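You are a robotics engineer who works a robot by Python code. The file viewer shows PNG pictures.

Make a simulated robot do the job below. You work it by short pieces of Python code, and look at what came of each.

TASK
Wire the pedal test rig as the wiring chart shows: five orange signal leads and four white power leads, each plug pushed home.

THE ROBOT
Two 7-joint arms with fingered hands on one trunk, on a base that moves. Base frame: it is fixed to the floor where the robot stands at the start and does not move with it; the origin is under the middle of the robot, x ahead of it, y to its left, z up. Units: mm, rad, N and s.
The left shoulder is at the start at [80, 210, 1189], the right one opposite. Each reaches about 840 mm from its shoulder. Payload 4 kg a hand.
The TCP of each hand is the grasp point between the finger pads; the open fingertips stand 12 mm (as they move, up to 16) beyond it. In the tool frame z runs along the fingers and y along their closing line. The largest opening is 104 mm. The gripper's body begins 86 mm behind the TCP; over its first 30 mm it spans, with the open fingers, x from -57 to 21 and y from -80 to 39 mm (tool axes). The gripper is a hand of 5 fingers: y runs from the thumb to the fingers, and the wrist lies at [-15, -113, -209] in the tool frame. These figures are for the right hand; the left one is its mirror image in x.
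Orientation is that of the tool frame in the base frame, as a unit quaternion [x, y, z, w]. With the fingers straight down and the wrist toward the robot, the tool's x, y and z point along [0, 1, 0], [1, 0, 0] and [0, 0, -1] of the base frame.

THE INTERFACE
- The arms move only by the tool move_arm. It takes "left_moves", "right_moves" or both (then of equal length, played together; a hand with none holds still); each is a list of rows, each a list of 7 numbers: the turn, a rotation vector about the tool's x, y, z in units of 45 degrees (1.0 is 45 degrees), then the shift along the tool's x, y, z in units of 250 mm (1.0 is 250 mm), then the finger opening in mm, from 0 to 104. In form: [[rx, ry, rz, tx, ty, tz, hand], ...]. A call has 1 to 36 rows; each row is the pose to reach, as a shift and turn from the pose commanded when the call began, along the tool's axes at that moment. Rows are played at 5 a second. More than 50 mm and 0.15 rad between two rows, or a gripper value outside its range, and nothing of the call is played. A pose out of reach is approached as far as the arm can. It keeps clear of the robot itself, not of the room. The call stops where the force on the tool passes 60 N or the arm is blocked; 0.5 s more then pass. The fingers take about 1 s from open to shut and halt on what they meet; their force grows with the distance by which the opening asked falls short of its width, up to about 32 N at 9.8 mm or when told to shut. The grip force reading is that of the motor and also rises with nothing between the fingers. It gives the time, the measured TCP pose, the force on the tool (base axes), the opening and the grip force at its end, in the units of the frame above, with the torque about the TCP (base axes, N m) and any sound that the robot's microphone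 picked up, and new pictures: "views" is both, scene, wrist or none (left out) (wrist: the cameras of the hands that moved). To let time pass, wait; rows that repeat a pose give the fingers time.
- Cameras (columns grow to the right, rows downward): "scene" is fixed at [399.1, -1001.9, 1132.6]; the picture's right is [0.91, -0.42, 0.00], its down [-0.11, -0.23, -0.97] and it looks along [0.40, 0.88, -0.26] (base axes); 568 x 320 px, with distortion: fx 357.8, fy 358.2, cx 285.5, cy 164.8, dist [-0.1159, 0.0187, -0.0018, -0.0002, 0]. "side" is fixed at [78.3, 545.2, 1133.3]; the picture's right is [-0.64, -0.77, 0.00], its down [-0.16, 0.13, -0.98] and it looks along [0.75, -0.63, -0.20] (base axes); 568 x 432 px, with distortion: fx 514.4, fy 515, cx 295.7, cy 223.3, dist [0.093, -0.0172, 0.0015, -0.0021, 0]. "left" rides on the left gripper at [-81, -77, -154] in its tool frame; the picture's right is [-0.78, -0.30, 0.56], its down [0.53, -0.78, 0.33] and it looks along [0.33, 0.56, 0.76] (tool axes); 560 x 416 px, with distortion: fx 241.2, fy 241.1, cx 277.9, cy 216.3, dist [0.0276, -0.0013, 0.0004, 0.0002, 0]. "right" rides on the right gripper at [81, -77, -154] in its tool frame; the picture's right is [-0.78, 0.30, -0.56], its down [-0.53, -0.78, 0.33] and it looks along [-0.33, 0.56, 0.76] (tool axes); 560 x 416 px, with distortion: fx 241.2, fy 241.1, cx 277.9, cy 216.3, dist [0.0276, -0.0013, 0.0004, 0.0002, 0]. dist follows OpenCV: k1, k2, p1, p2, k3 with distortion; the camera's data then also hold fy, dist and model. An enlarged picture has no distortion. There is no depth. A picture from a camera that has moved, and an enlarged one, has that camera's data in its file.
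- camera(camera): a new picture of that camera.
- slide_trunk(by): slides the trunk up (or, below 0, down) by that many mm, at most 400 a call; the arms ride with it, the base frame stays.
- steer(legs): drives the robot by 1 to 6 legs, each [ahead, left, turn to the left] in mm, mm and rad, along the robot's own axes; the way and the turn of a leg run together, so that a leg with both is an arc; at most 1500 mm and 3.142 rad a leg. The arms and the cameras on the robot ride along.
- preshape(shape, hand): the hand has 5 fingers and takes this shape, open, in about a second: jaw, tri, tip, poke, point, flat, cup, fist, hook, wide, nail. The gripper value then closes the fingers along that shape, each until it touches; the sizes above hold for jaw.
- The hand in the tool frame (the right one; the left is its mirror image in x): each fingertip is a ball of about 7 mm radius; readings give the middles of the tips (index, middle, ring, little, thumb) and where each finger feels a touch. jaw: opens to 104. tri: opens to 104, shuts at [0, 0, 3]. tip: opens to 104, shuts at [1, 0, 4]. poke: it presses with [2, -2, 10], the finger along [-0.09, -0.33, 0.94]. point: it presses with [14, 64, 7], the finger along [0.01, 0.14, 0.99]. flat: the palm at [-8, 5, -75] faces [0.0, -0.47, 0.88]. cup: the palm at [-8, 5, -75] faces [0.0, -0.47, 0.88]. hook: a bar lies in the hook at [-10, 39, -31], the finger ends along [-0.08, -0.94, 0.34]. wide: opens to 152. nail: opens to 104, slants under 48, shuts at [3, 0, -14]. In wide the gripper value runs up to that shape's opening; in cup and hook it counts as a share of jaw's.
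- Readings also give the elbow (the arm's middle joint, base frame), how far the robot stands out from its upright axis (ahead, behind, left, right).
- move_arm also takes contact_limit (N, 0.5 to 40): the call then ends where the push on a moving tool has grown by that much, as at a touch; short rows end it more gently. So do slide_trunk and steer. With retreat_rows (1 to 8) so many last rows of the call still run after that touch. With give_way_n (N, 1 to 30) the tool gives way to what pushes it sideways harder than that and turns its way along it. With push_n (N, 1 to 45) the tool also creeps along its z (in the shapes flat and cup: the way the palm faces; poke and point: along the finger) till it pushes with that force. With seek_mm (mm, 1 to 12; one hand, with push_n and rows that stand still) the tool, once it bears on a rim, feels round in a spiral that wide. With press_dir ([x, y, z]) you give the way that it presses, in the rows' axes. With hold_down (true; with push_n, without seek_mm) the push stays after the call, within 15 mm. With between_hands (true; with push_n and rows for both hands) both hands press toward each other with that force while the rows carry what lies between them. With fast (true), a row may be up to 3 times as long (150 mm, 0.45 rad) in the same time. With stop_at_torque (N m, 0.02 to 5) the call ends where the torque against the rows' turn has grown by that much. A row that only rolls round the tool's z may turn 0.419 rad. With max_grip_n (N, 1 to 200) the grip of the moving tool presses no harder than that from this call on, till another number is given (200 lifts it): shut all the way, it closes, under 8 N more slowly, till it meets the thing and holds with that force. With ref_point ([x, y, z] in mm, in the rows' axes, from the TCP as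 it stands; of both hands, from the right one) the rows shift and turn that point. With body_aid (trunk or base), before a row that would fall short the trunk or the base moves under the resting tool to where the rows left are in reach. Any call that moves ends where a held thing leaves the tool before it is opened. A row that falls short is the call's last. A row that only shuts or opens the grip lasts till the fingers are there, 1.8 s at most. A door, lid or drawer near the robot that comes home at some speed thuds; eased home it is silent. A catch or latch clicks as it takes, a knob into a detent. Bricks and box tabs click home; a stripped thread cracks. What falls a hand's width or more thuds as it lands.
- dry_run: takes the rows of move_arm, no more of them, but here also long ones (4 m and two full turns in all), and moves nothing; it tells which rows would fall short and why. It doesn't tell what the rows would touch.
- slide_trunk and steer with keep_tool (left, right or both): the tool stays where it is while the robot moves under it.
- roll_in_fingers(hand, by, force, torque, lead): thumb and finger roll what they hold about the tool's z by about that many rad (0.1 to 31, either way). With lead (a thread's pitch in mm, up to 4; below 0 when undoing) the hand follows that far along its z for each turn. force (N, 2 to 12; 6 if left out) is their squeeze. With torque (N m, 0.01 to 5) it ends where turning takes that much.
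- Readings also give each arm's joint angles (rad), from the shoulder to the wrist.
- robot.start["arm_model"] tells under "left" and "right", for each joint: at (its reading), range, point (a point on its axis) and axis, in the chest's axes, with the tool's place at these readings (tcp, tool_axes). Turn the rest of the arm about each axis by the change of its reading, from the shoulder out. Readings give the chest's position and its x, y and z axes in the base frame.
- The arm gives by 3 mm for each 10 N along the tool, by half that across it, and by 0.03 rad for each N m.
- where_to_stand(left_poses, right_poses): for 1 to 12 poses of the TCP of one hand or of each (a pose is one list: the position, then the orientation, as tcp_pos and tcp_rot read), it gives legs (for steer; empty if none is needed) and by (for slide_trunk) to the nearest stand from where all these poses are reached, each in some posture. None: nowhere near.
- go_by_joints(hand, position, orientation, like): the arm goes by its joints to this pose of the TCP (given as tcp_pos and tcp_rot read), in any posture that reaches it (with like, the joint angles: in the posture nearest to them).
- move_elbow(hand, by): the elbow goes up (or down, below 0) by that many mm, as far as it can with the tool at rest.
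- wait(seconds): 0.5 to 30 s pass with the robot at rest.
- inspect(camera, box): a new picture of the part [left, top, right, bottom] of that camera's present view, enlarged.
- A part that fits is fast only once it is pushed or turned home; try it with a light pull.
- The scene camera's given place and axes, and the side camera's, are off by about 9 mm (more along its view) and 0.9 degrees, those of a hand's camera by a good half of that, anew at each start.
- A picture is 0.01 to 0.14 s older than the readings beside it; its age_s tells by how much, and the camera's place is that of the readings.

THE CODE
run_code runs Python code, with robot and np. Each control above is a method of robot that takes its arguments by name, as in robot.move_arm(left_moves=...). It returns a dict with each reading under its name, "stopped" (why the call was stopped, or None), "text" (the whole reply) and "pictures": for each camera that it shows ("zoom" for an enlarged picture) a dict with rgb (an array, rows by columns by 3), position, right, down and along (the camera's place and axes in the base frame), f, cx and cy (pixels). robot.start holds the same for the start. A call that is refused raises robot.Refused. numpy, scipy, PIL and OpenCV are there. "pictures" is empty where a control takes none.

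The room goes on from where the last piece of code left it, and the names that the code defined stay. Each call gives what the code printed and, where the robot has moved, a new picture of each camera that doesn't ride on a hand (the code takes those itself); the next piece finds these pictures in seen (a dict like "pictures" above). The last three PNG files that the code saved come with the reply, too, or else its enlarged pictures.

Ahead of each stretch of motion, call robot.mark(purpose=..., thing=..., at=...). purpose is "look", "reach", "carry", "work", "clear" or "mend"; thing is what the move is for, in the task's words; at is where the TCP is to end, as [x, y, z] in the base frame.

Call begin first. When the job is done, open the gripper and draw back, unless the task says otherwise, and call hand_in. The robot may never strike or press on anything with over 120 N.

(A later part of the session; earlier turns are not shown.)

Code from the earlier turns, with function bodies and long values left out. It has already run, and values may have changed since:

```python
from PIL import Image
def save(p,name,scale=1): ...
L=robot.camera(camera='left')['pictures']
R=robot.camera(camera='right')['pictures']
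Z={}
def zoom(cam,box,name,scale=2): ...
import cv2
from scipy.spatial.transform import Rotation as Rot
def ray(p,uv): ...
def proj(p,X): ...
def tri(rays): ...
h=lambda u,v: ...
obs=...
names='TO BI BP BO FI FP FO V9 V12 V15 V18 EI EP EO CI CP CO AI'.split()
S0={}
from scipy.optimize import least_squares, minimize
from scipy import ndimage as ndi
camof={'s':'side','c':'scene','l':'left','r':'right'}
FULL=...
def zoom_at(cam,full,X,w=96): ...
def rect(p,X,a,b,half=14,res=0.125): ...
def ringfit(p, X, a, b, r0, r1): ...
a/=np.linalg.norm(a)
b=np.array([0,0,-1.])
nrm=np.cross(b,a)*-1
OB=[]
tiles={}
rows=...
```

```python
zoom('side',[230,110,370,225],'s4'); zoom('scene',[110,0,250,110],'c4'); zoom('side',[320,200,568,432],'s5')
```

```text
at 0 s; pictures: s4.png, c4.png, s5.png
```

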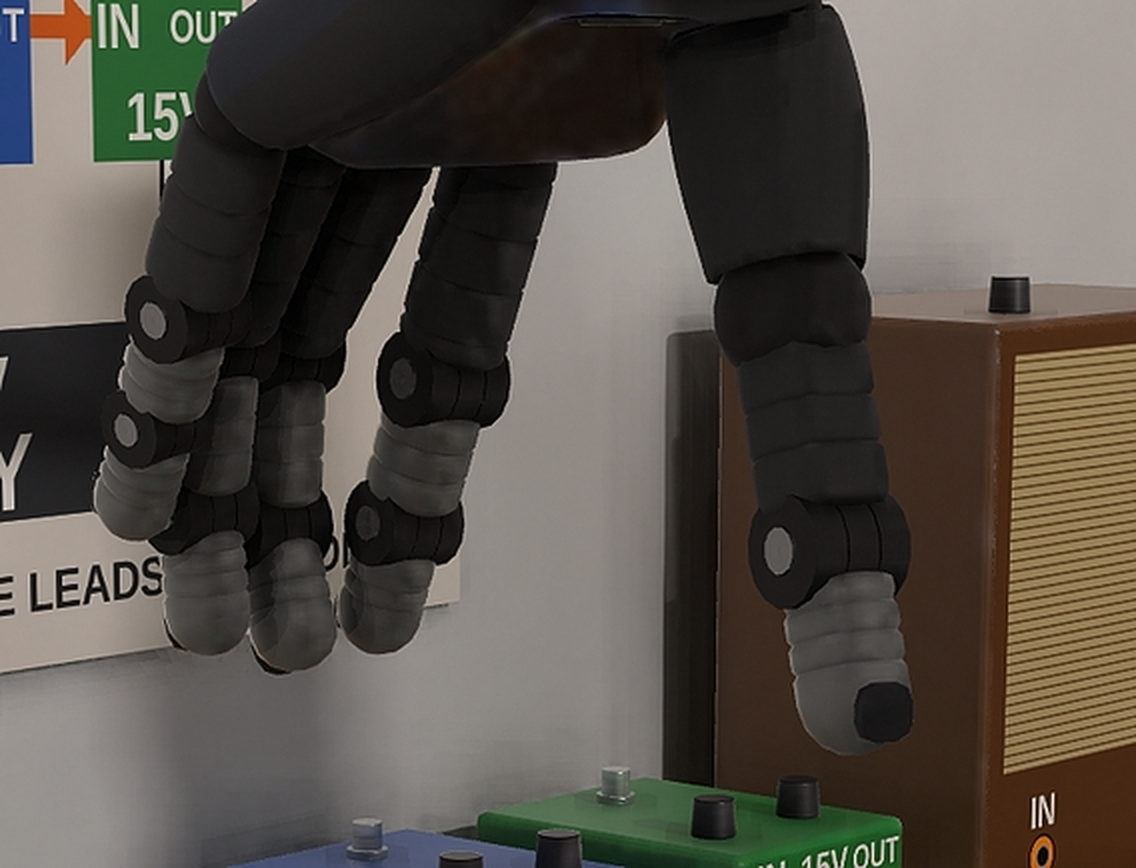

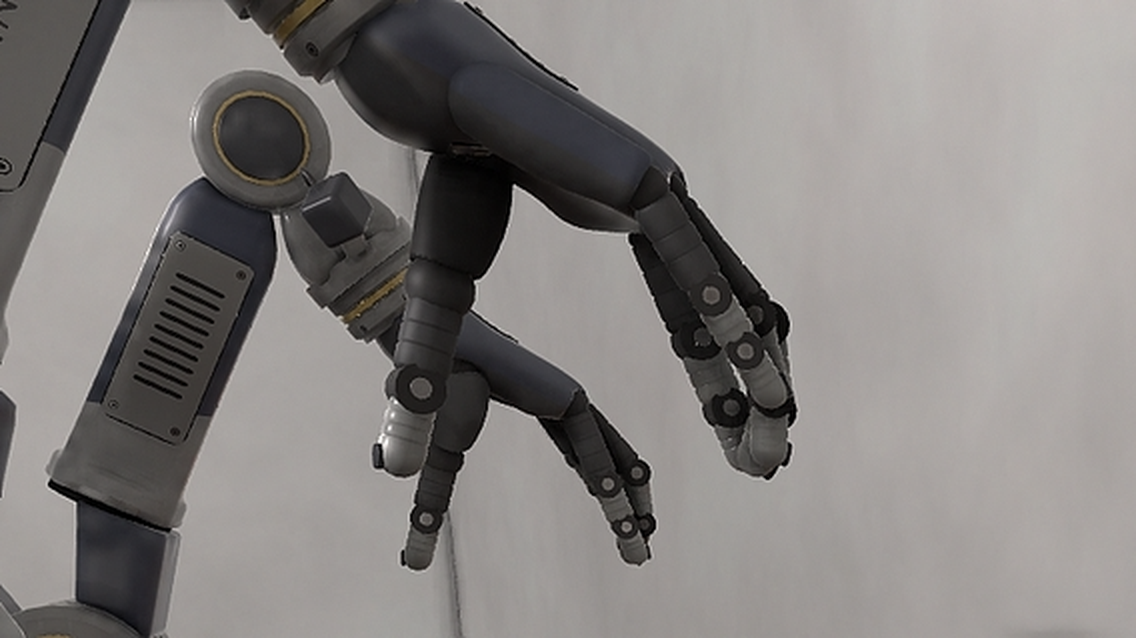

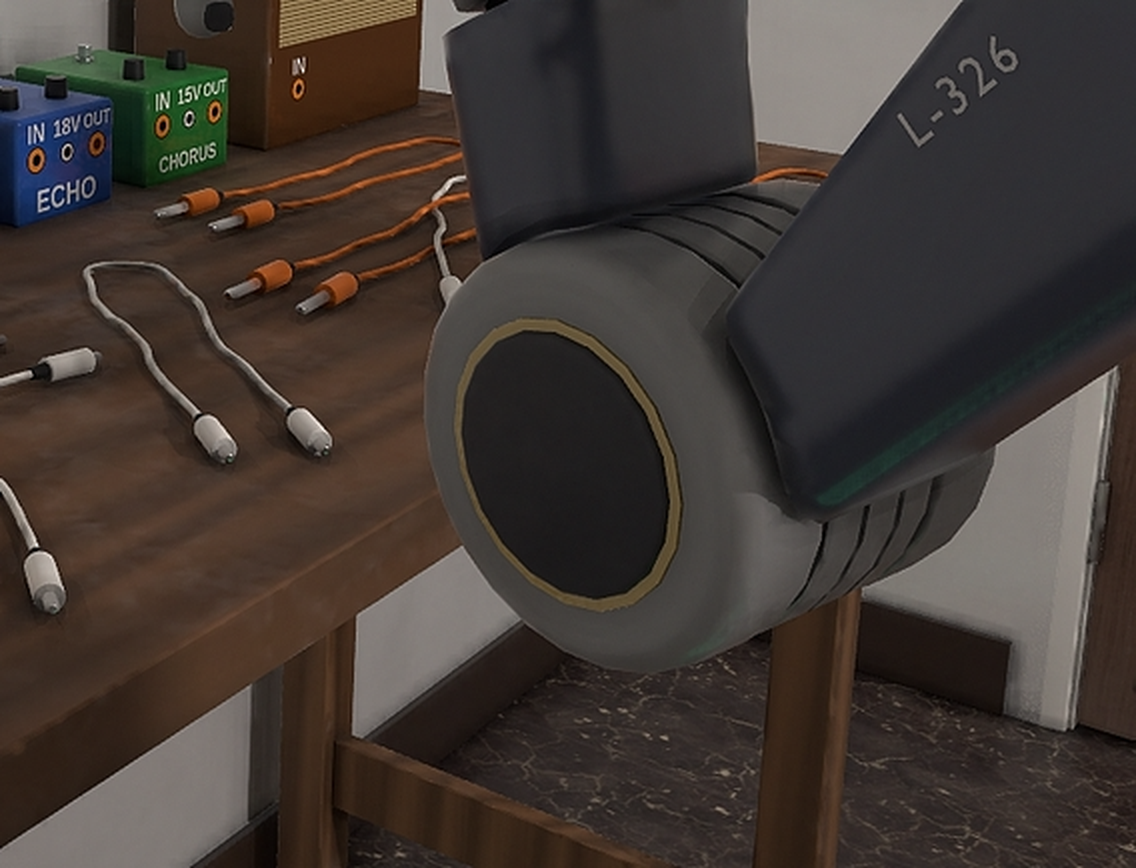

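```python
pl={'s1':dict(O1at=(437,562),O1ae=(665,493),O1bt=(517,605),O1be=(747,533),O2at=(372,760),O2ae=(640,671),O2bt=(447,826),O2be=(722,731)),
's2':dict(W1at=(596,577),W1ae=(497,604),W1bt=(740,603),W1be=(638,627),W3at=(934,751),W3bt=(1077,740),O3at=(825,387),O3ae=(925,357),O3bt=(906,407),O3be=(1007,374),O4at=(931,508),O4ae=(1033,465),O4bt=(1039,530)),
's3':dict(W2at=(722,596),W2bt=(823,583)),
'c3':dict(O2bt=(264,224),O2be=(308,247),O2at=(332,217),O2ae=(376,238),O1bt=(460,227),O1be=(513,247),O1at=(521,218),O1ae=(574,237),W2at=(108,330),W2ae=(198,328),W2bt=(87,352),W2be=(173,355),W1bt=(583,412),W1at=(660,386),W3at=(278,422),W3ae=(377,423),W3bt=(253,453),W3be=(357,455),O4bt=(666,500),O4be=(773,546),O4at=(745,481),O4ae=(845,522),W4at=(631,584),W4ae=(748,601),W4bt=(564,617)),
'c2':dict(O3at=(504,75),O3ae=(581,103),O3bt=(453,87),O3be=(526,117),O5at=(276,210),O5ae=(357,260),O5bt=(205,232),O5be=(284,285),W4be=(203,169)),
'r3':dict(W1at=(787,246),W1ae=(636,149),W1bt=(759,382),W1be=(605,278),W3at=(283,573),W3ae=(487,529),W3bt=(382,722),W3be=(578,669)),
'r4':dict(O3at=(555,80),O3ae=(669,157),O3bt=(533,146),O3be=(653,221),O4at=(265,167),O4ae=(417,244),O4bt=(241,258),O4be=(403,324),W4at=(355,458),W4ae=(461,443),W4bt=(358,556),W4be=(470,547),O5at=(605,607),O5ae=(736,668),O5bt=(585,705),O5be=(721,765)),
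'l2':dict(W1at=(453,94),W1ae=(361,169),W1bt=(571,120),W1be=(464,196),W3at=(683,405),W3ae=(669,294),W3bt=(848,375),W3be=(825,257),W2at=(259,775),W2ae=(247,664),W2bt=(372,769),W2be=(379,649))}
OB2=[(c,n,xy,0.00015 if q<0.07 else 0.0004) for c,n,xy,q in OB]
for k in pl:
    for n,uv in pl[k].items():
        u,v=h(*uv); p=Z[k]; OB2.append((camof[k[0]],n,np.array([(u-p['cx'])/p['f'],(v-p['cy'])/p['f']]),1.0/p['f']))
cams=list(FULL); pts=sorted({o[1] for o in OB2})
def camR(p):
    M=np.array([p['right'],p['down'],p['along']]).T; U,_,Vt=np.linalg.svd(M); return U@Vt
def ray0(c,xy): d=camR(FULL[c])@np.r_[xy,1]; return FULL[c]['position'],d/np.linalg.norm(d)
X0={n:tri([ray0(o[0],o[2]) for o in OB2 if o[1]==n])[0] for n in pts}
sg={'left':(3,.005),'right':(3,.005),'side':(6,.009),'scene':(6,.009)}
def res(x):
    C={c:(FULL[c]['position']+camR(FULL[c])@x[6*i:6*i+3],camR(FULL[c])@Rot.from_rotvec(x[6*i+3:6*i+6]).as_matrix()) for i,c in enumerate(cams)}
    P=dict(zip(pts,x[24:].reshape(-1,3))); r=[]
    for c,n,xy,s in OB2:
        d=C[c][1].T@(P[n]-C[c][0]); r+=list((d[:2]/d[2]-xy)/s)
    for i,c in enumerate(cams): r+=list(x[6*i:6*i+3]/sg[c][0])+list(x[6*i+3:6*i+6]/sg[c][1])
    zs=np.array([P[n][2] for n in names]); r+=list((zs-zs.mean())/0.1)
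    zs=np.array([(P[n][2]+P[n[:-1]+'e'][2])/2 for n in pts if n[0]=='W' and n[-1]=='t' and n[1]!='1']); r+=list((zs-zs.mean())/0.4)
    zs=np.array([(P[n][2]+P[n[:-1]+'e'][2])/2 for n in pts if n[0]=='O' and n[-1]=='t']); r+=list((zs-zs.mean())/0.4)
    return np.array(r)
sol=least_squares(res,np.r_[np.zeros(24),np.concatenate([X0[n] for n in pts])],loss='soft_l1',x_scale='jac')
print(sol.cost,len(sol.fun),np.abs(sol.fun).max())
for i,c in enumerate(cams): print(c,sol.x[6*i:6*i+3],np.degrees(sol.x[6*i+3:6*i+6]))
P=dict(zip(pts,sol.x[24:].reshape(-1,3)))
prev=None
for n in names: print(n,P[n],'' if prev is None else np.linalg.norm(P[n]-P[prev]).round(2)); prev=n
for n in pts:
    if n[-1]=='t': d=P[n]-P[n[:-1]+'e']; print(n[:-1],P[n],P[n[:-1]+'e'],np.linalg.norm(d).round(1),np.degrees(np.arctan2(d[1],d[0])).round(1))
CAL={c:sol.x[6*i:6*i+6].copy() for i,c in enumerate(cams)}
```

```text
24.75964380398417 364 1.681309031137324
left [2.32 1.09 3.04] [-0.31 -0.1   0.01]
right [-0.11 -0.75 -2.75] [ 0.23 -0.21  0.19]
side [-1.58 -7.44  3.3 ] [-0.02  0.19 -0.09]
scene [ 0.3  -0.28 -3.49] [-0.68  0.03 -0.01]
TO [911.22 334.98 845.41] 
BI [925.68 240.97 845.39] 95.12
BP [930.47 211.23 845.39] 30.12
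BO [934.98 181.62 845.36] 29.95
FI [945.97 112.19 845.4 ] 70.29
FP [950.67  82.45 845.36] 30.12
FO [955.35  52.83 845.36] 29.98
V9 [967.83 -26.45 845.35] 80.25
V12 [974.04 -66.09 845.37] 40.12
V15 [ 980.39 -105.73  845.37] 40.15
V18 [ 986.53 -145.22  845.4 ] 39.97
EI [ 998.88 -224.38  845.33] 80.11
EP [1003.62 -253.99  845.35] 29.99
EO [1008.26 -283.6   845.38] 29.97
CI [1019.2  -353.07  845.36] 70.33
CP [1023.82 -382.54  845.36] 29.82
CO [1028.48 -412.12  845.39] 29.95
AI [1044.74 -515.8   845.42] 104.95
O1a [895.42 303.56 810.31] [904.11 236.16 810.72] 68.0 97.3
O1b [851.83 297.14 810.63] [861.41 229.75 810.26] 68.1 98.1
O2a [785.03 354.69 810.52] [792.97 287.26 810.21] 67.9 96.7
O2b [739.89 352.28 810.99] [748.89 284.46 809.59] 68.4 97.6
O3a [ 948.68 -281.67  810.08] [ 955.71 -347.8   811.17] 66.5 96.1
O3b [ 905.83 -287.22  809.47] [ 911.83 -353.05  811.83] 66.1 95.2
O4a [ 804.49 -199.02  809.64] [ 816.18 -264.84  811.31] 66.9 100.1
O4b [ 761.61 -210.26  810.25] [ 778.61 -275.2   810.77] 67.1 104.7
O5a [ 719.75 -401.35  809.91] [ 728.94 -466.99  811.17] 66.3 98.0
O5b [ 676.61 -408.39  809.9 ] [ 685.76 -474.13  811.05] 66.4 97.9
W1a [828.22 -59.53 808.81] [823.35 -13.53 810.54] 46.3 -84.0
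W1b [778.16 -80.68 808.28] [775.42 -34.24 811.23] 46.6 -86.6
W2a [603.92 152.   809.57] [647.   135.53 809.26] 46.1 159.1
W2b [585.31 114.49 809.79] [623.86  90.2  809.24] 45.6 147.8
W3a [643.53 -36.25 809.56] [685.03 -59.14 809.14] 47.4 151.1
W3b [622.48 -74.73 809.57] [663.91 -97.66 809.03] 47.4 151.0
W4a [ 713.92 -284.08  809.28] [ 746.57 -317.88  809.66] 47.0 134.0
W4b [ 679.18 -302.21  809.04] [ 708.27 -339.18  809.95] 47.1 128.2
at 0 s; pictures: none, as the robot has not moved
```

```python
def fix(p,cam):
    q=dict(p); Rc=camR(p); c=CAL[cam]; q['position']=p['position']+Rc@c[:3]; Rn=Rc@Rot.from_rotvec(c[3:]).as_matrix()
    q['right'],q['down'],q['along']=Rn.T; return q
def unit(v): v=np.asarray(v,float); return v/np.linalg.norm(v)
def strip(p,T,E,x0=-8,x1=76,half=12,res=0.08):
    ax=unit(E-T); s=unit(np.cross(ax,(T+E)/2-p['position']))
    A,B=np.meshgrid(np.arange(x0,x1,res),np.arange(-half,half,res))
    uv=proj(p,T+A[...,None]*ax+B[...,None]*s).astype(np.float32)
    im=cv2.remap(p['rgb'],uv[...,0],uv[...,1],cv2.INTER_CUBIC)
    for x in range(0,int(x1),5): c=int((x-x0)/res); im[:(20 if x%10==0 else 10),c]=(0,255,0)
    for y in range(-10,11,1): r=int((y+half)/res); im[r,:(20 if y%5==0 else 8)]=(0,255,0)
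    return im
ims=[]
for cam,n in (('right','O4a'),('side','O2a'),('right','W3a'),('scene','W3b')):
    z=fix(zoom_at(cam,FULL[cam],(P[n+'t']+P[n+'e'])/2),cam); ims.append(strip(z,P[n+'t'],P[n+'e']))
Image.fromarray(np.vstack(ims)).save('t.png')
# rig frame: u = into the sockets, v = to the left along the row
Sx=np.array([P[n] for n in names]); vv=unit(np.r_[np.linalg.svd(Sx[:,:2]-Sx[:,:2].mean(0))[2][0],0]); vv*=np.sign(vv[1]); uu=np.cross(vv,[0,0,1.])
print(uu,vv,np.degrees(np.arctan2(uu[1],uu[0])),Sx@uu,Sx@vv)
def topview(ps,z=805,u0=480,u1=1120,v0=-1050,v1=400,res=1.0):
    V,U=np.meshgrid(np.arange(v1,v0,-res),np.arange(u1,u0,-res)); X=U[...,None]*uu+V[...,None]*vv+np.array([0,0,z]); out=[]
    for p in ps:
        uv=proj(p,X).astype(np.float32); im=cv2.remap(p['rgb'],uv[...,0],uv[...,1],cv2.INTER_CUBIC)
        for v in range(int(np.ceil(v0/100))*100,int(v1),100): cv2.putText(im,str(v),(int((v1-v)/res)-15,22),0,.4,(0,255,0)); im[:8,min(int((v1-v)/res),im.shape[1]-1)]=(0,255,0)
        for u in range(int(np.ceil(u0/100))*100,int(u1),100): cv2.putText(im,str(u),(10,int((u1-u)/res)+4),0,.4,(0,255,0)); im[min(int((u1-u)/res),im.shape[0]-1),:8]=(0,255,0)
        out.append(im)
    return out
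Image.fromarray(np.vstack(topview([fix(FULL[c],c) for c in ('scene','side')]))).save('t2.png')
Image.fromarray(np.vstack(topview([fix(FULL[c],c) for c in ('left','right')]))).save('t3.png')
```

```text
[ 0.99  0.16 -0.  ] [-0.16  0.99 -0.  ] 8.93477920164995 [952.19 951.87 951.98 951.84 951.92 951.94 951.96 951.97 951.96 952.07 952.01 951.91 951.99 951.98 952.   951.99 951.99 951.96] [ 189.39   94.28   64.15   34.21  -36.09  -66.2   -96.19 -176.44 -216.56 -256.71 -296.68 -376.79 -406.78 -436.75 -507.08 -536.9  -566.85 -671.8 ]
at 0 s; pictures: t.png, t2.png, t3.png
```

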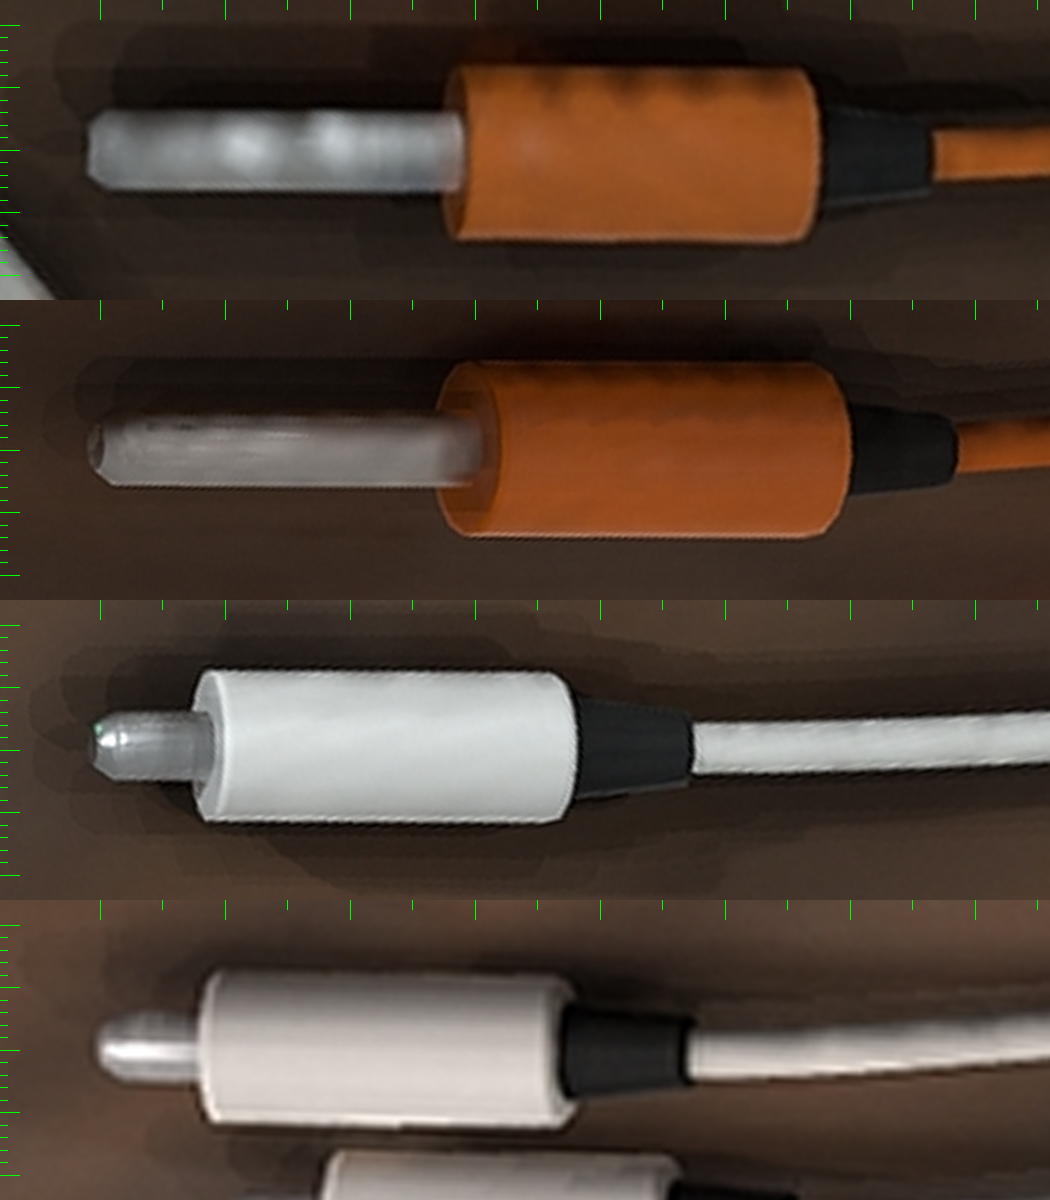

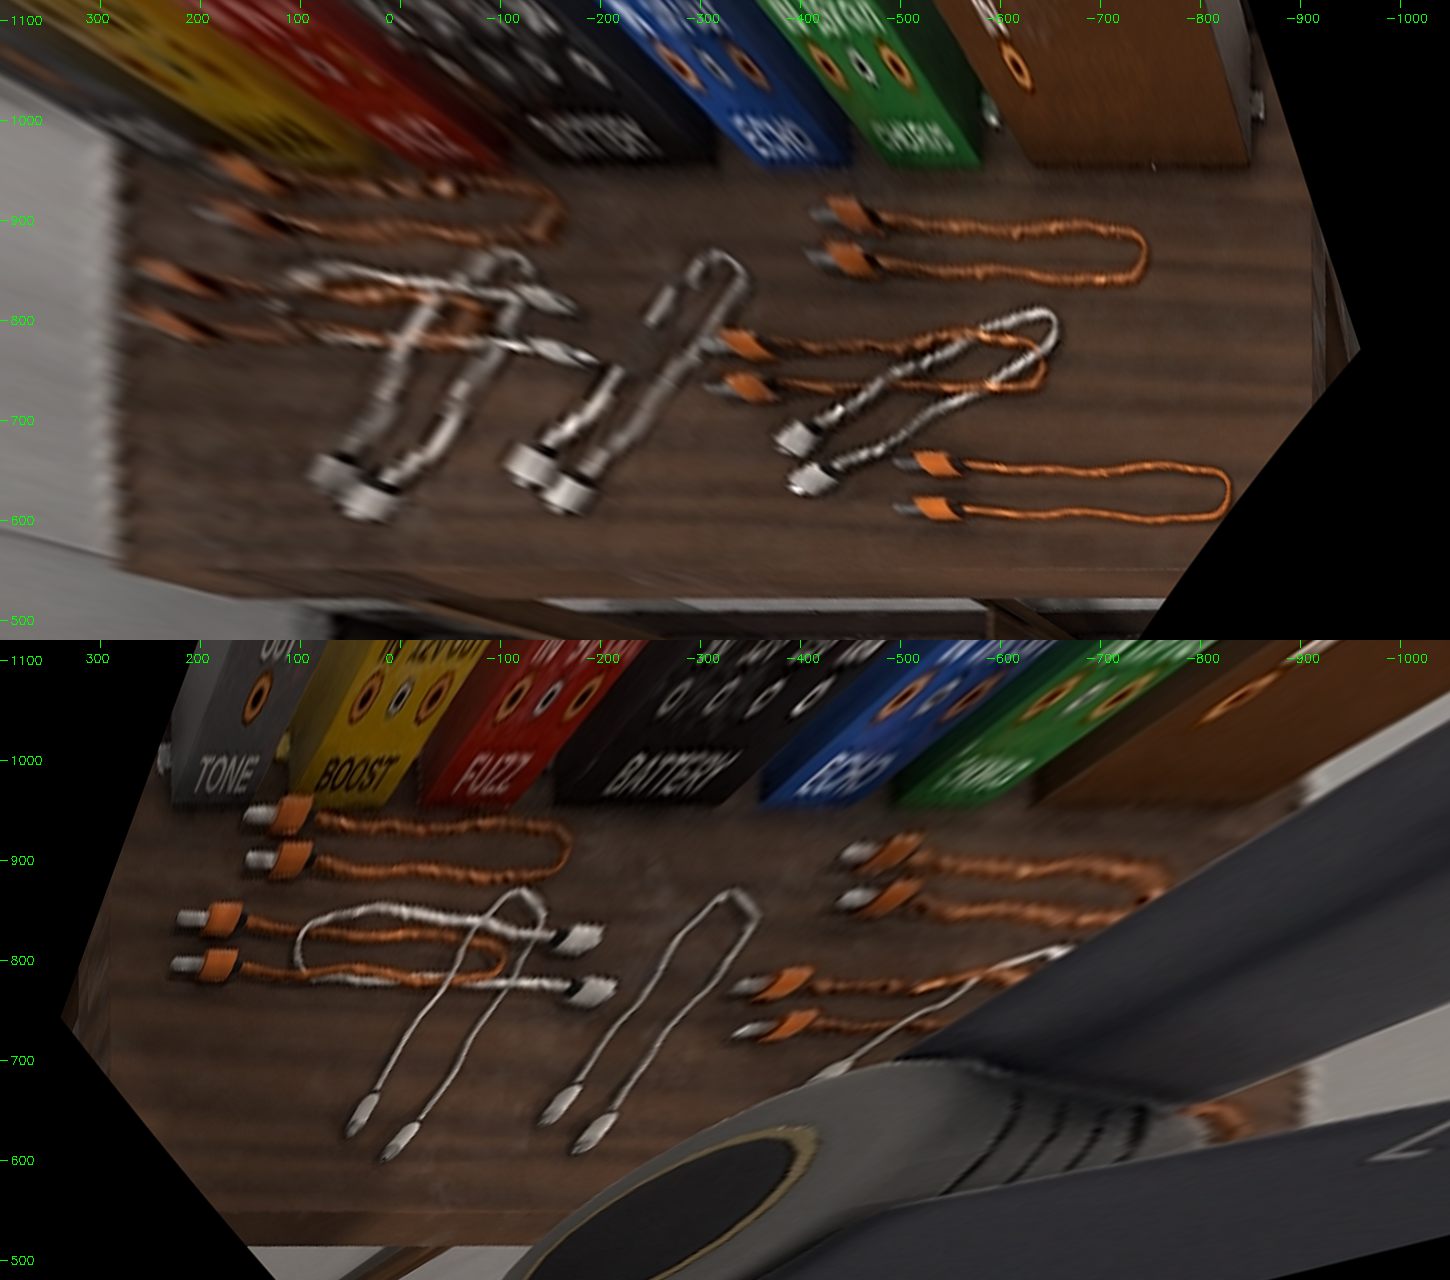

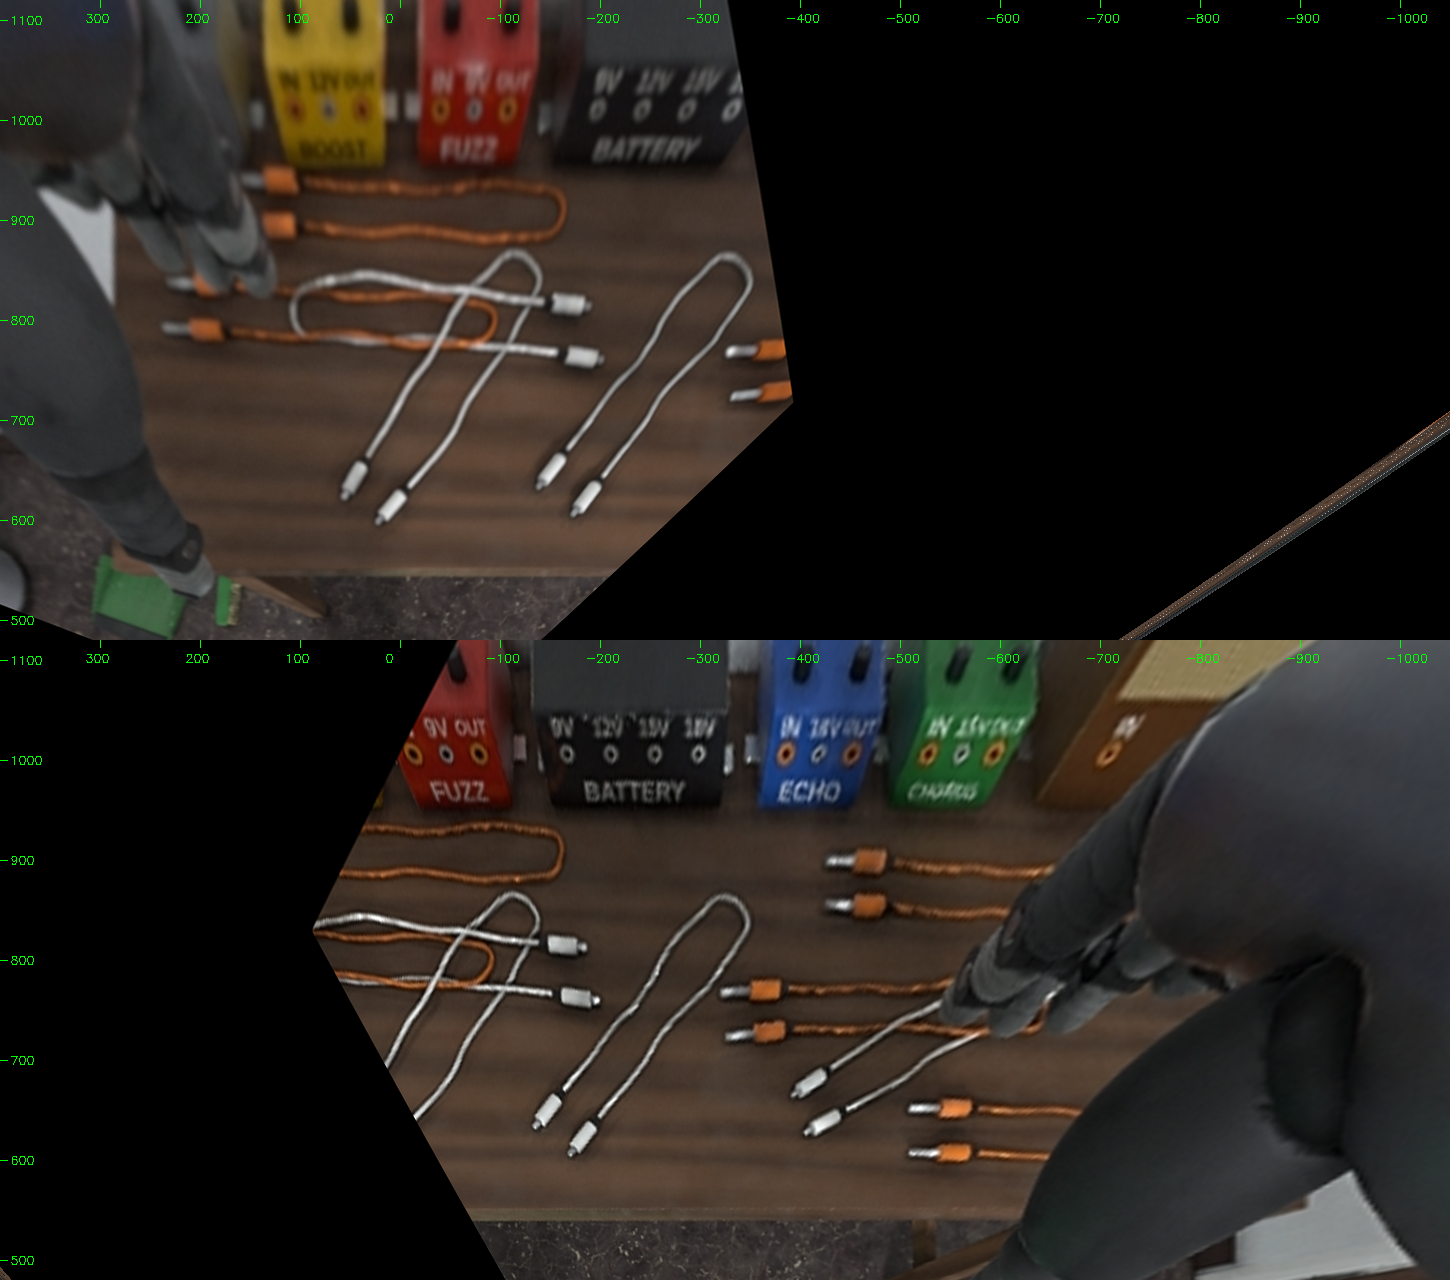

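```python
AM=robot.start['arm_model']; ez=np.array([0,0,1.])
RW=np.array([uu,vv,ez]).T     # rig -> base
def W(u,v,z): return RW@np.array([u,v,z],float)
def toR(X): return np.asarray(X)@RW
def rod(a,t):
    K=np.array([[0,-a[2],a[1]],[a[2],0,-a[0]],[-a[1],a[0],0]]); return np.eye(3)+np.sin(t)*K+(1-np.cos(t))*K@K
ARM={}
for s in AM:
    m=AM[s]; U,_,Vt=np.linalg.svd(np.array(m['tool_axes']).T)
    ARM[s]=dict(at=np.array(m['at']),rng=np.array(m['range']),pt=np.array(m['point']),ax=np.array([unit(a) for a in m['axis']]),tcp=np.array(m['tcp']),R=U@Vt)
def fk(s,q):
    m=ARM[s]; Rm=np.eye(3); t=np.zeros(3); ps=[];axs=[]
    for i in range(7):
        ps.append(Rm@m['pt'][i]+t); axs.append(Rm@m['ax'][i])
        Ri=rod(m['ax'][i],q[i]-m['at'][i]); t=t+Rm@(m['pt'][i]-Ri@m['pt'][i]); Rm=Rm@Ri
    return Rm@m['tcp']+t,Rm@m['R'],np.array(ps),np.array(axs)
def ik(s,p,Rt,q0,it=60,center=0.15):
    m=ARM[s]; q=np.array(q0,float); mid=m['rng'].mean(1); hw=(m['rng'][:,1]-m['rng'][:,0])/2
    for k in range(it):
        x,Rc,ps,axs=fk(s,q); e=np.r_[(p-x)/300,Rot.from_matrix(Rt@Rc.T).as_rotvec()]
        J=np.vstack([np.cross(axs,x-ps).T/300,axs.T]); Ji=J.T@np.linalg.inv(J@J.T+1e-3*np.eye(6))
        g=-((q-mid)/hw)**5*(center if k<it-10 else 0); dq=Ji@e+(np.eye(7)-np.linalg.pinv(J)@J)@g
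        q=np.clip(q+dq*min(1,.4/(np.abs(dq).max()+1e-9)),m['rng'][:,0],m['rng'][:,1])
    x,Rc,ps,_=fk(s,q); err=np.linalg.norm(p-x)+300*np.linalg.norm(Rot.from_matrix(Rt@Rc.T).as_rotvec())
    return q,err,np.min(np.minimum(q-m['rng'][:,0],m['rng'][:,1]-q)),ps
def grip_R(s,d,tilt=20,roll=0):
    # d: plug direction (base axes); fingers lean toward the plug's tip by tilt; roll>0 leans the hand to the plug's left
    d=unit(d); dn=unit(-ez+d*d[2]); dn=rod(d,-np.radians(roll))@dn; t=np.radians(tilt)
    z=dn*np.cos(t)+d*np.sin(t); f=d*np.cos(t)-dn*np.sin(t); x=f if s=='right' else -f
    return np.array([x,np.cross(z,x),z]).T
def dirR(deg): return uu*np.cos(np.radians(deg))+vv*np.sin(np.radians(deg))
def feas(s,bu,bv,hz,p,Rt,q0=None):
    c=W(bu+5,bv,1189+hz); q0=ARM[s]['at'] if q0 is None else q0
    q,e,mg,ps=ik(s,RW.T@(p-c),RW.T@Rt,q0); return q,e,mg,ps+toR(c)
PL={}
for n in pts:
    if n[-1]=='t':
        d=unit(P[n]-P[n[:-1]+'e']); c=(P[n]+P[n[:-1]+'e'])/2-d*(10 if n[0]=='O' else 0); PL[n[:-1]]=(c,d); print(n[:-1],toR(c),np.degrees(np.arctan2(d@vv,d@uu)).round(1))
def onz(p,uv,z): o,d=ray(p,uv); return o+d*(z-o[2])/d[2]
sc=fix(FULL['scene'],'scene'); lf=fix(FULL['left'],'left')
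print('pan',[toR(onz(lf,np.array(x)/2,10)) for x in [(515,715),(605,710),(618,800),(535,805)]],'brush',[toR(onz(lf,np.array(x)/2,20)) for x in [(630,665),(662,728)]],'legfoot',toR(onz(lf,(380,320),0)))
print('base front',[toR(onz(lf,np.array(x)/2,z)) for x in [(990,790),(1118,762)] for z in (200,300,400)])
def onu(p,uv,u): o,d=ray(p,uv); return o+d*(u-o@uu)/(d@uu)
print('amp',[toR(onu(sc,x,952)) for x in [(455,113),(443,213),(562,130),(540,250)]], 'ped top',toR(onu(fix(Z['s1'],'side'),h(552,282),952)))
for bu,hz in ((250,50),(250,150),(300,100),(300,200),(350,200)):
    out=[]
    for n in ('O3a','O4b','W4b','O5b','W3b'):
        c,d=PL[n]; q,e,mg,ps=feas('right',bu,-300,hz,c,grip_R('right',d)); out.append(f'{n}:{e:.0f}/{mg:.2f}/{ps[3][2]:.0f}')
    for n,ro in (('V15',0),('EI',20),('CI',0),('CO',-20),('AI',0)):
        q,e,mg,ps=feas('right',bu,-300,hz,P[n]-uu*12,grip_R('right',uu,20,ro)); out.append(f'{n}:{e:.0f}/{mg:.2f}/{ps[3][2]:.0f}')
    print(bu,hz,' '.join(out))
```

```text
O1a [930.48 116.85 810.58] 88.4
O1b [886.99 117.21 810.39] 89.2
O2a [828.89 184.55 810.32] 87.8
O2b [784.57 188.9  810.08] 88.6
O3a [ 891.26 -468.78  810.79] 87.1
O3b [ 847.43 -467.37  811.01] 86.3
O4a [ 764.68 -364.97  810.73] 91.1
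O4b [ 724.07 -369.34  810.59] 95.7
O5a [ 647.96 -551.39  810.73] 89.0
O5b [ 604.21 -551.7   810.65] 89.0
W1a [ 810.09 -164.34  809.67] -92.9
W1b [ 758.44 -177.41  809.75] -95.5
W2a [640.2   44.88 809.41] 150.1
W2b [613.14   7.2  809.51] 138.9
W3a [ 648.82 -150.28  809.35] 142.2
W3b [ 622.   -185.04  809.3 ] 142.1
W4a [ 674.64 -410.74  809.47] 125.1
W4b [ 635.5  -424.55  809.49] 119.3
pan [array([766.12, 897.71,  10.  ]), array([653.86, 643.81,  10.  ]), array([492.95, 708.04,  10.  ]), array([571.61, 927.85,  10.  ])] brush [array([700.93, 526.04,  20.  ]), array([559.61, 527.06,  20.  ])] legfoot [598.92 235.2    0.  ]
base front [array([289.13,  58.48, 200.  ]), array([306.33,  52.57, 300.  ]), array([323.53,  46.65, 400.  ]), array([265.04, -81.29, 200.  ]), array([284.66, -73.17, 300.  ]), array([304.28, -65.05, 400.  ])]
amp [array([ 952.  , -633.67, 1040.  ]), array([ 952.  , -635.14,  810.03]), array([ 952.  , -844.75, 1036.33]), array([ 952.  , -850.88,  807.56])] ped top [952.   110.73 874.24]
250 50 O3a:0/0.98/997 O4b:0/0.91/941 W4b:0/0.59/943 O5b:0/0.64/955 W3b:0/1.02/966 V15:537/0.00/1221 EI:145/0.00/1134 CI:0/0.44/1062 CO:0/0.63/1048 AI:0/0.53/1051
250 150 O3a:0/0.59/1100 O4b:0/1.01/1040 W4b:0/0.85/1044 O5b:0/0.89/1055 W3b:0/1.11/1062 V15:157/0.01/1215 EI:393/0.00/1232 CI:54/0.30/1148 CO:0/0.16/1163 AI:138/0.00/1191
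300 100 O3a:0/1.08/1020 O4b:0/0.91/1000 W4b:0/0.67/1010 O5b:0/0.72/1021 W3b:0/0.57/1009 V15:387/0.00/1218 EI:297/0.00/1178 CI:0/0.60/1061 CO:0/0.70/1053 AI:0/0.74/1055
300 200 O3a:0/0.64/1130 O4b:0/0.97/1095 W4b:0/0.90/1104 O5b:0/0.82/1112 W3b:0/0.38/1115 V15:482/0.00/1292 EI:367/0.00/1251 CI:60/0.00/1205 CO:0/0.41/1162 AI:0/0.15/1181
350 200 O3a:0/0.89/1107 O4b:0/0.80/1113 W4b:0/0.76/1120 O5b:0/0.73/1123 W3b:0/0.95/1097 V15:334/0.00/1262 EI:423/0.00/1249 CI:0/0.54/1137 CO:0/0.78/1125 AI:0/0.63/1131
at 0 s; pictures: none, as the robot has not moved
```

```python
from scipy.spatial.transform import Slerp
def track(s,bu,bv,hz,poses,q0,n=8):
    q=np.array(q0); worst=9; emax=0
    for (p0,R0),(p1,R1) in zip(poses[:-1],poses[1:]):
        sl=Slerp([0,1],Rot.from_matrix([R0,R1]))
        for t in np.linspace(0,1,n+1)[1:]:
            c=W(bu+5,bv,1189+hz); q,e,mg,ps=ik(s,RW.T@(p0+(p1-p0)*t-c),RW.T@sl(t).as_matrix(),q,it=18); worst=min(worst,mg); emax=max(emax,e)
    return q,emax,worst,mg,ps+toR(c)
for bu,hz in ((230,0),(230,80),(280,0),(280,100),(330,100)):
    print('base u',bu,'trunk',hz)
    for dv in (-400,-300,-200,-100,0,100):
        p0=W(750,-200,900); R0=grip_R('right',vv); q0=feas('right',bu,0,hz,p0,R0)[0]; out=[]
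        for ro in (-20,0,20):
            q,e,w,mg,ps=track('right',bu,0,hz,[(p0,R0),(W(938,dv,845),grip_R('right',uu,20,ro))],q0); out.append(f'{e:.0f}/{mg:.2f}')
            if ro==0: s_=f'{q} elbow {ps[3].round(0)}'
        print('  ',dv,out,s_)
```

```text
base u 230 trunk 0
   -400 ['0/0.40', '0/0.48', '0/0.36'] [ 0.29  1.07 -0.59  0.52 -0.17 -1.25  1.81] elbow [ 552. -292. 1033.]
   -300 ['0/0.58', '0/0.54', '0/0.30'] [ 0.12  1.05 -0.58  0.57 -0.21 -1.39  1.94] elbow [ 559. -249. 1027.]
   -200 ['0/0.58', '0/0.41', '95/0.00'] [-0.1   1.11 -0.56  0.44 -0.22 -1.45  2.09] elbow [ 571. -192. 1042.]
   -100 ['0/0.41', '95/0.00', '399/0.00'] [-0.41  1.35 -0.55  0.03 -0.19 -1.31  2.26] elbow [ 579. -100. 1109.]
   0 ['16/0.03', '429/0.00', '511/0.00'] [-0.69  1.58 -0.56  0.03 -0.15 -1.21  2.39] elbow [ 548.  -24. 1175.]
   100 ['71/0.05', '272/0.00', '715/0.00'] [-0.74  1.47 -0.57  0.03 -0.09 -1.56  2.43] elbow [ 537.  -15. 1145.]
base u 230 trunk 80
   -400 ['23/0.00', '0/0.09', '81/0.00'] [ 0.18  1.11 -0.48  0.13 -0.31 -0.96  1.94] elbow [ 565. -262. 1121.]
   -300 ['0/0.33', '0/0.20', '310/0.00'] [ 0.02  1.06 -0.48  0.23 -0.32 -1.13  2.07] elbow [ 563. -222. 1108.]
   -200 ['0/0.33', '67/0.00', '129/0.00'] [-0.23  1.19 -0.48  0.03 -0.31 -1.12  2.25] elbow [ 577. -153. 1144.]
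   -100 ['0/0.00', '51/0.10', '544/0.00'] [-0.38  1.16 -0.47  0.13 -0.26 -1.36  2.31] elbow [ 562. -117. 1134.]
   0 ['396/0.00', '544/0.00', '687/0.00'] [-0.71  1.54 -0.49  0.03 -0.21 -1.07  2.49] elbow [ 543.  -19. 1242.]
   100 ['394/0.00', '661/0.00', '774/0.00'] [-0.88  1.64 -0.51  0.03 -0.16 -1.1   2.55] elbow [ 507.   20. 1274.]
base u 280 trunk 0
   -400 ['0/0.61', '0/0.61', '0/0.61'] [ 0.4   0.87 -0.55  0.9  -0.25 -1.4   1.73] elbow [ 557. -303.  984.]
   -300 ['0/0.50', '0/0.47', '0/0.45'] [ 0.21  0.85 -0.55  0.94 -0.3  -1.54  1.88] elbow [ 567. -262.  979.]
   -200 ['0/0.43', '0/0.37', '0/0.36'] [-0.03  0.89 -0.51  0.85 -0.33 -1.63  2.04] elbow [ 583. -211.  989.]
   -100 ['0/0.40', '0/0.36', '47/0.00'] [-0.28  1.02 -0.46  0.6  -0.32 -1.65  2.2 ] elbow [ 599. -147. 1018.]
   0 ['0/0.47', '102/0.00', '457/0.00'] [-0.6   1.37 -0.45  0.03 -0.25 -1.43  2.41] elbow [ 604.  -49. 1112.]
   100 ['149/0.00', '502/0.00', '647/0.00'] [-0.87  1.65 -0.48  0.03 -0.18 -1.29  2.52] elbow [ 559.   18. 1197.]
base u 280 trunk 100
   -400 ['0/0.55', '0/0.58', '0/0.38'] [ 0.31  0.82 -0.47  0.61 -0.37 -1.12  1.87] elbow [ 554. -279. 1072.]
   -300 ['0/0.71', '0/0.63', '0/0.31'] [ 0.13  0.79 -0.5   0.66 -0.38 -1.28  2.03] elbow [ 559. -244. 1068.]
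   -200 ['0/0.71', '0/0.51', '92/0.00'] [-0.1   0.86 -0.5   0.55 -0.36 -1.36  2.2 ] elbow [ 576. -196. 1081.]
   -100 ['0/0.56', '0/0.09', '85/0.00'] [-0.39  1.07 -0.49  0.13 -0.29 -1.3   2.39] elbow [ 600. -119. 1132.]
   0 ['0/0.09', '360/0.00', '520/0.00'] [-0.7   1.37 -0.48  0.03 -0.21 -1.16  2.54] elbow [ 588.  -27. 1213.]
   100 ['61/0.13', '610/0.00', '644/0.00'] [-0.92  1.56 -0.49  0.03 -0.14 -1.12  2.61] elbow [ 549.   26. 1271.]
base u 330 trunk 100
   -400 ['0/0.78', '0/0.78', '0/0.73'] [ 0.43  0.62 -0.5   0.94 -0.4  -1.23  1.8 ] elbow [ 552. -283. 1036.]
   -300 ['0/0.67', '0/0.62', '0/0.53'] [ 0.26  0.61 -0.58  0.98 -0.39 -1.39  2.  ] elbow [ 560. -258. 1035.]
   -200 ['0/0.59', '0/0.49', '0/0.42'] [ 0.02  0.67 -0.6   0.89 -0.36 -1.51  2.19] elbow [ 584. -222. 1045.]
   -100 ['0/0.55', '0/0.45', '92/0.00'] [-0.27  0.81 -0.56  0.65 -0.3  -1.55  2.36] elbow [ 611. -163. 1071.]
   0 ['0/0.56', '58/0.00', '415/0.00'] [-0.64  1.15 -0.53  0.03 -0.18 -1.35  2.55] elbow [ 631.  -55. 1153.]
   100 ['24/0.00', '215/0.00', '674/0.00'] [-0.86  1.32 -0.53  0.03 -0.1  -1.41  2.62] elbow [ 605.    2. 1198.]
at 0 s; pictures: none, as the robot has not moved
```

```python
def chestT(bu,bv,hd,hz):
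    Rc=RW@rod(ez,np.radians(hd)); return W(bu,bv,1189+hz)+Rc@np.array([5,0,0]),Rc
def track2(s,B,poses,q0=None,n=8):
    c,Rc=chestT(*B); q=np.array(ARM[s]['at'] if q0 is None else q0); worst=9; emax=0
    poses=[(lambda x:(c+Rc@x[0],Rc@x[1]))(fk(s,q))]+poses
    for (p0,R0),(p1,R1) in zip(poses[:-1],poses[1:]):
        sl=Slerp([0,1],Rot.from_matrix([R0,R1]))
        for t in np.linspace(0,1,n+1)[1:]:
            q,e,mg,ps=ik(s,Rc.T@(p0+(p1-p0)*t-c),Rc.T@sl(t).as_matrix(),q,it=18)
    return q,e,mg,toR(ps@Rc.T+c)
def report(s,B,picks,socks):
    out=[]
    for n in picks:
        c,d=PL[n]; q,e,mg,ps=track2(s,B,[(c,grip_R(s,d))]); out.append(f'{n}:{e:.0f}/{mg:.2f}/{ps[3][2]:.0f}')
    for n,ro in socks:
        q,e,mg,ps=track2(s,B,[(P[n]-uu*15,grip_R(s,uu,20,ro))]); out.append(f'{n}:{e:.0f}/{mg:.2f}/{ps[3][2]:.0f}')
    print(B,' '.join(out))
for B in ((280,-200,-30,50),(280,-200,-30,120),(280,-300,-20,80),(300,-250,-25,100),(280,-130,-35,120)):
    report('left',B,['W1a','W1b'],[('FP',0),('FP',15),('V9',0),('V9',15)])
for B in ((280,60,35,50),(280,60,35,120),(280,60,35,180),(260,120,30,100),(270,100,40,120)):
    report('right',B,['O1a','O2b','W2a','W2b','O4b','W3b'],[('TO',-20),('BI',-20),('BP',-20),('FI',20),('FI',0),('V12',0),('EI',-10),('EP',-20)])
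```

```text
(280, -200, -30, 50) W1a:0/0.76/942 W1b:0/0.63/955 FP:0/0.60/983 FP:0/0.61/989 V9:0/0.51/1009 V9:0/0.57/1007
(280, -200, -30, 120) W1a:0/0.98/1013 W1b:0/0.85/1027 FP:0/0.71/1041 FP:0/0.74/1041 V9:0/0.61/1068 V9:0/0.69/1059
(280, -300, -20, 80) W1a:0/0.94/969 W1b:0/0.79/978 FP:0/0.74/1009 FP:0/0.74/1017 V9:0/0.63/1025 V9:0/0.66/1024
(300, -250, -25, 100) W1a:0/0.89/995 W1b:0/0.76/1012 FP:0/0.69/1015 FP:0/0.70/1018 V9:0/0.58/1034 V9:0/0.64/1030
(280, -130, -35, 120) W1a:0/0.98/1013 W1b:0/0.87/1024 FP:0/0.64/1047 FP:0/0.69/1043 V9:0/0.58/1084 V9:0/0.66/1069
(280, 60, 35, 50) O1a:0/0.78/970 O2b:0/0.42/961 W2a:0/0.11/1169 W2b:88/0.00/1208 O4b:0/0.24/973 W3b:108/0.00/940 TO:0/0.32/1031 BI:0/0.28/1004 BP:0/0.29/998 FI:0/0.17/982 FI:0/0.22/982 V12:0/0.51/965 EI:0/0.59/987 EP:0/0.53/1012
(280, 60, 35, 120) O1a:0/0.86/1031 O2b:0/0.40/1031 W2a:0/0.04/1190 W2b:149/0.00/1228 O4b:0/0.29/1045 W3b:0/0.00/1009 TO:0/0.40/1086 BI:0/0.48/1055 BP:0/0.49/1049 FI:0/0.32/1053 FI:0/0.41/1042 V12:0/0.71/1028 EI:0/0.63/1051 EP:0/0.56/1078
(280, 60, 35, 180) O1a:0/0.90/1091 O2b:0/0.43/1082 W2a:0/0.05/1198 W2b:185/0.00/1248 O4b:0/0.23/1114 W3b:0/0.18/1070 TO:0/0.36/1150 BI:0/0.51/1112 BP:0/0.57/1106 FI:0/0.36/1127 FI:0/0.58/1102 V12:0/0.82/1089 EI:0/0.64/1115 EP:0/0.38/1148
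(260, 120, 30, 100) O1a:0/0.87/1022 O2b:0/0.30/1013 W2a:0/0.05/1167 W2b:20/0.00/1212 O4b:0/0.24/1056 W3b:9/0.00/996 TO:0/0.49/1072 BI:0/0.49/1047 BP:0/0.50/1042 FI:0/0.38/1041 FI:0/0.46/1034 V12:0/0.75/1026 EI:0/0.61/1071 EP:0/0.24/1122
(270, 100, 40, 120) O1a:0/0.68/1021 O2b:0/0.25/1079 W2a:0/0.31/1022 W2b:0/0.33/1031 O4b:0/0.08/1087 W3b:19/0.00/1016 TO:0/0.49/1064 BI:0/0.50/1043 BP:0/0.51/1039 FI:0/0.38/1042 FI:0/0.49/1034 V12:0/0.70/1028 EI:0/0.55/1073 EP:0/0.34/1119
at 0 s; pictures: none, as the robot has not moved
```

```python
robot.mark(purpose='reach',thing='white power lead plug',at=[float(x) for x in PL['W1a'][0].round(0)])
ST=robot.preshape(shape='tip',hand='left'); print(ST['text'])
zoom('side',[230,100,370,225],'s4'); zoom('scene',[130,30,230,105],'c4')
```

```text
t: 0.9
left_tcp_pos: [532.4, 152.0, 1045.9]
left_tcp_rot: [0.707, 0.707, 0.0, -0.001]
left_ft_force: [-0.3, -0.1, 0.1]
left_moment: [-0.03, 0.02, -0.02]
left_gripper_width: 103.6
left_finger_force: 0.1
left_shape: tip
left_fingertips: [[-0.7, 57.9, 2.7], [9.3, -3.7, -42.6], [25.0, -7.3, -51.5], [36.8, -10.3, -56.0], [0.4, -58.9, 1.4]]
left_joint angles: [-0.166, 0.871, 0.058, 1.798, -0.126, -2.019, 0.021]
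left_elbow: [291.9, 170.0, 982.1]
right_tcp_pos: [501.9, -289.8, 1111.7]
right_tcp_rot: [0.707, 0.707, 0.0, -0.001]
right_ft_force: [0.2, 0.4, 0.2]
right_moment: [-0.03, -0.01, -0.03]
right_gripper_width: 103.5
right_finger_force: 0.0
right_shape: jaw
right_fingertips: [[6.8, 58.4, 3.7], [-11.5, 59.8, 4.1], [-28.4, 59.1, -0.1], [-43.4, 57.0, -18.4], [0.5, -59.7, 2.2]]
right_joint angles: [0.745, 1.196, -0.538, 1.791, 0.803, -2.021, 0.337]
right_elbow: [272.5, -404.2, 1063.3]
trunk travel left (down, up): [-564.0, 276.0]
robot x, y, heading: [-0.6, -3.3, -0.0]
stands out: [599.0, 270.0, 281.0, 478.0]
chest position: [5.0, -3.6, 1189.4]
chest axes: [[1.0, 0.0005, -0.0043], [-0.0005, 1.0, 0.0025], [0.0043, -0.0025, 1.0]]
at 1 s; pictures: scene, side, s4.png, c4.png
```

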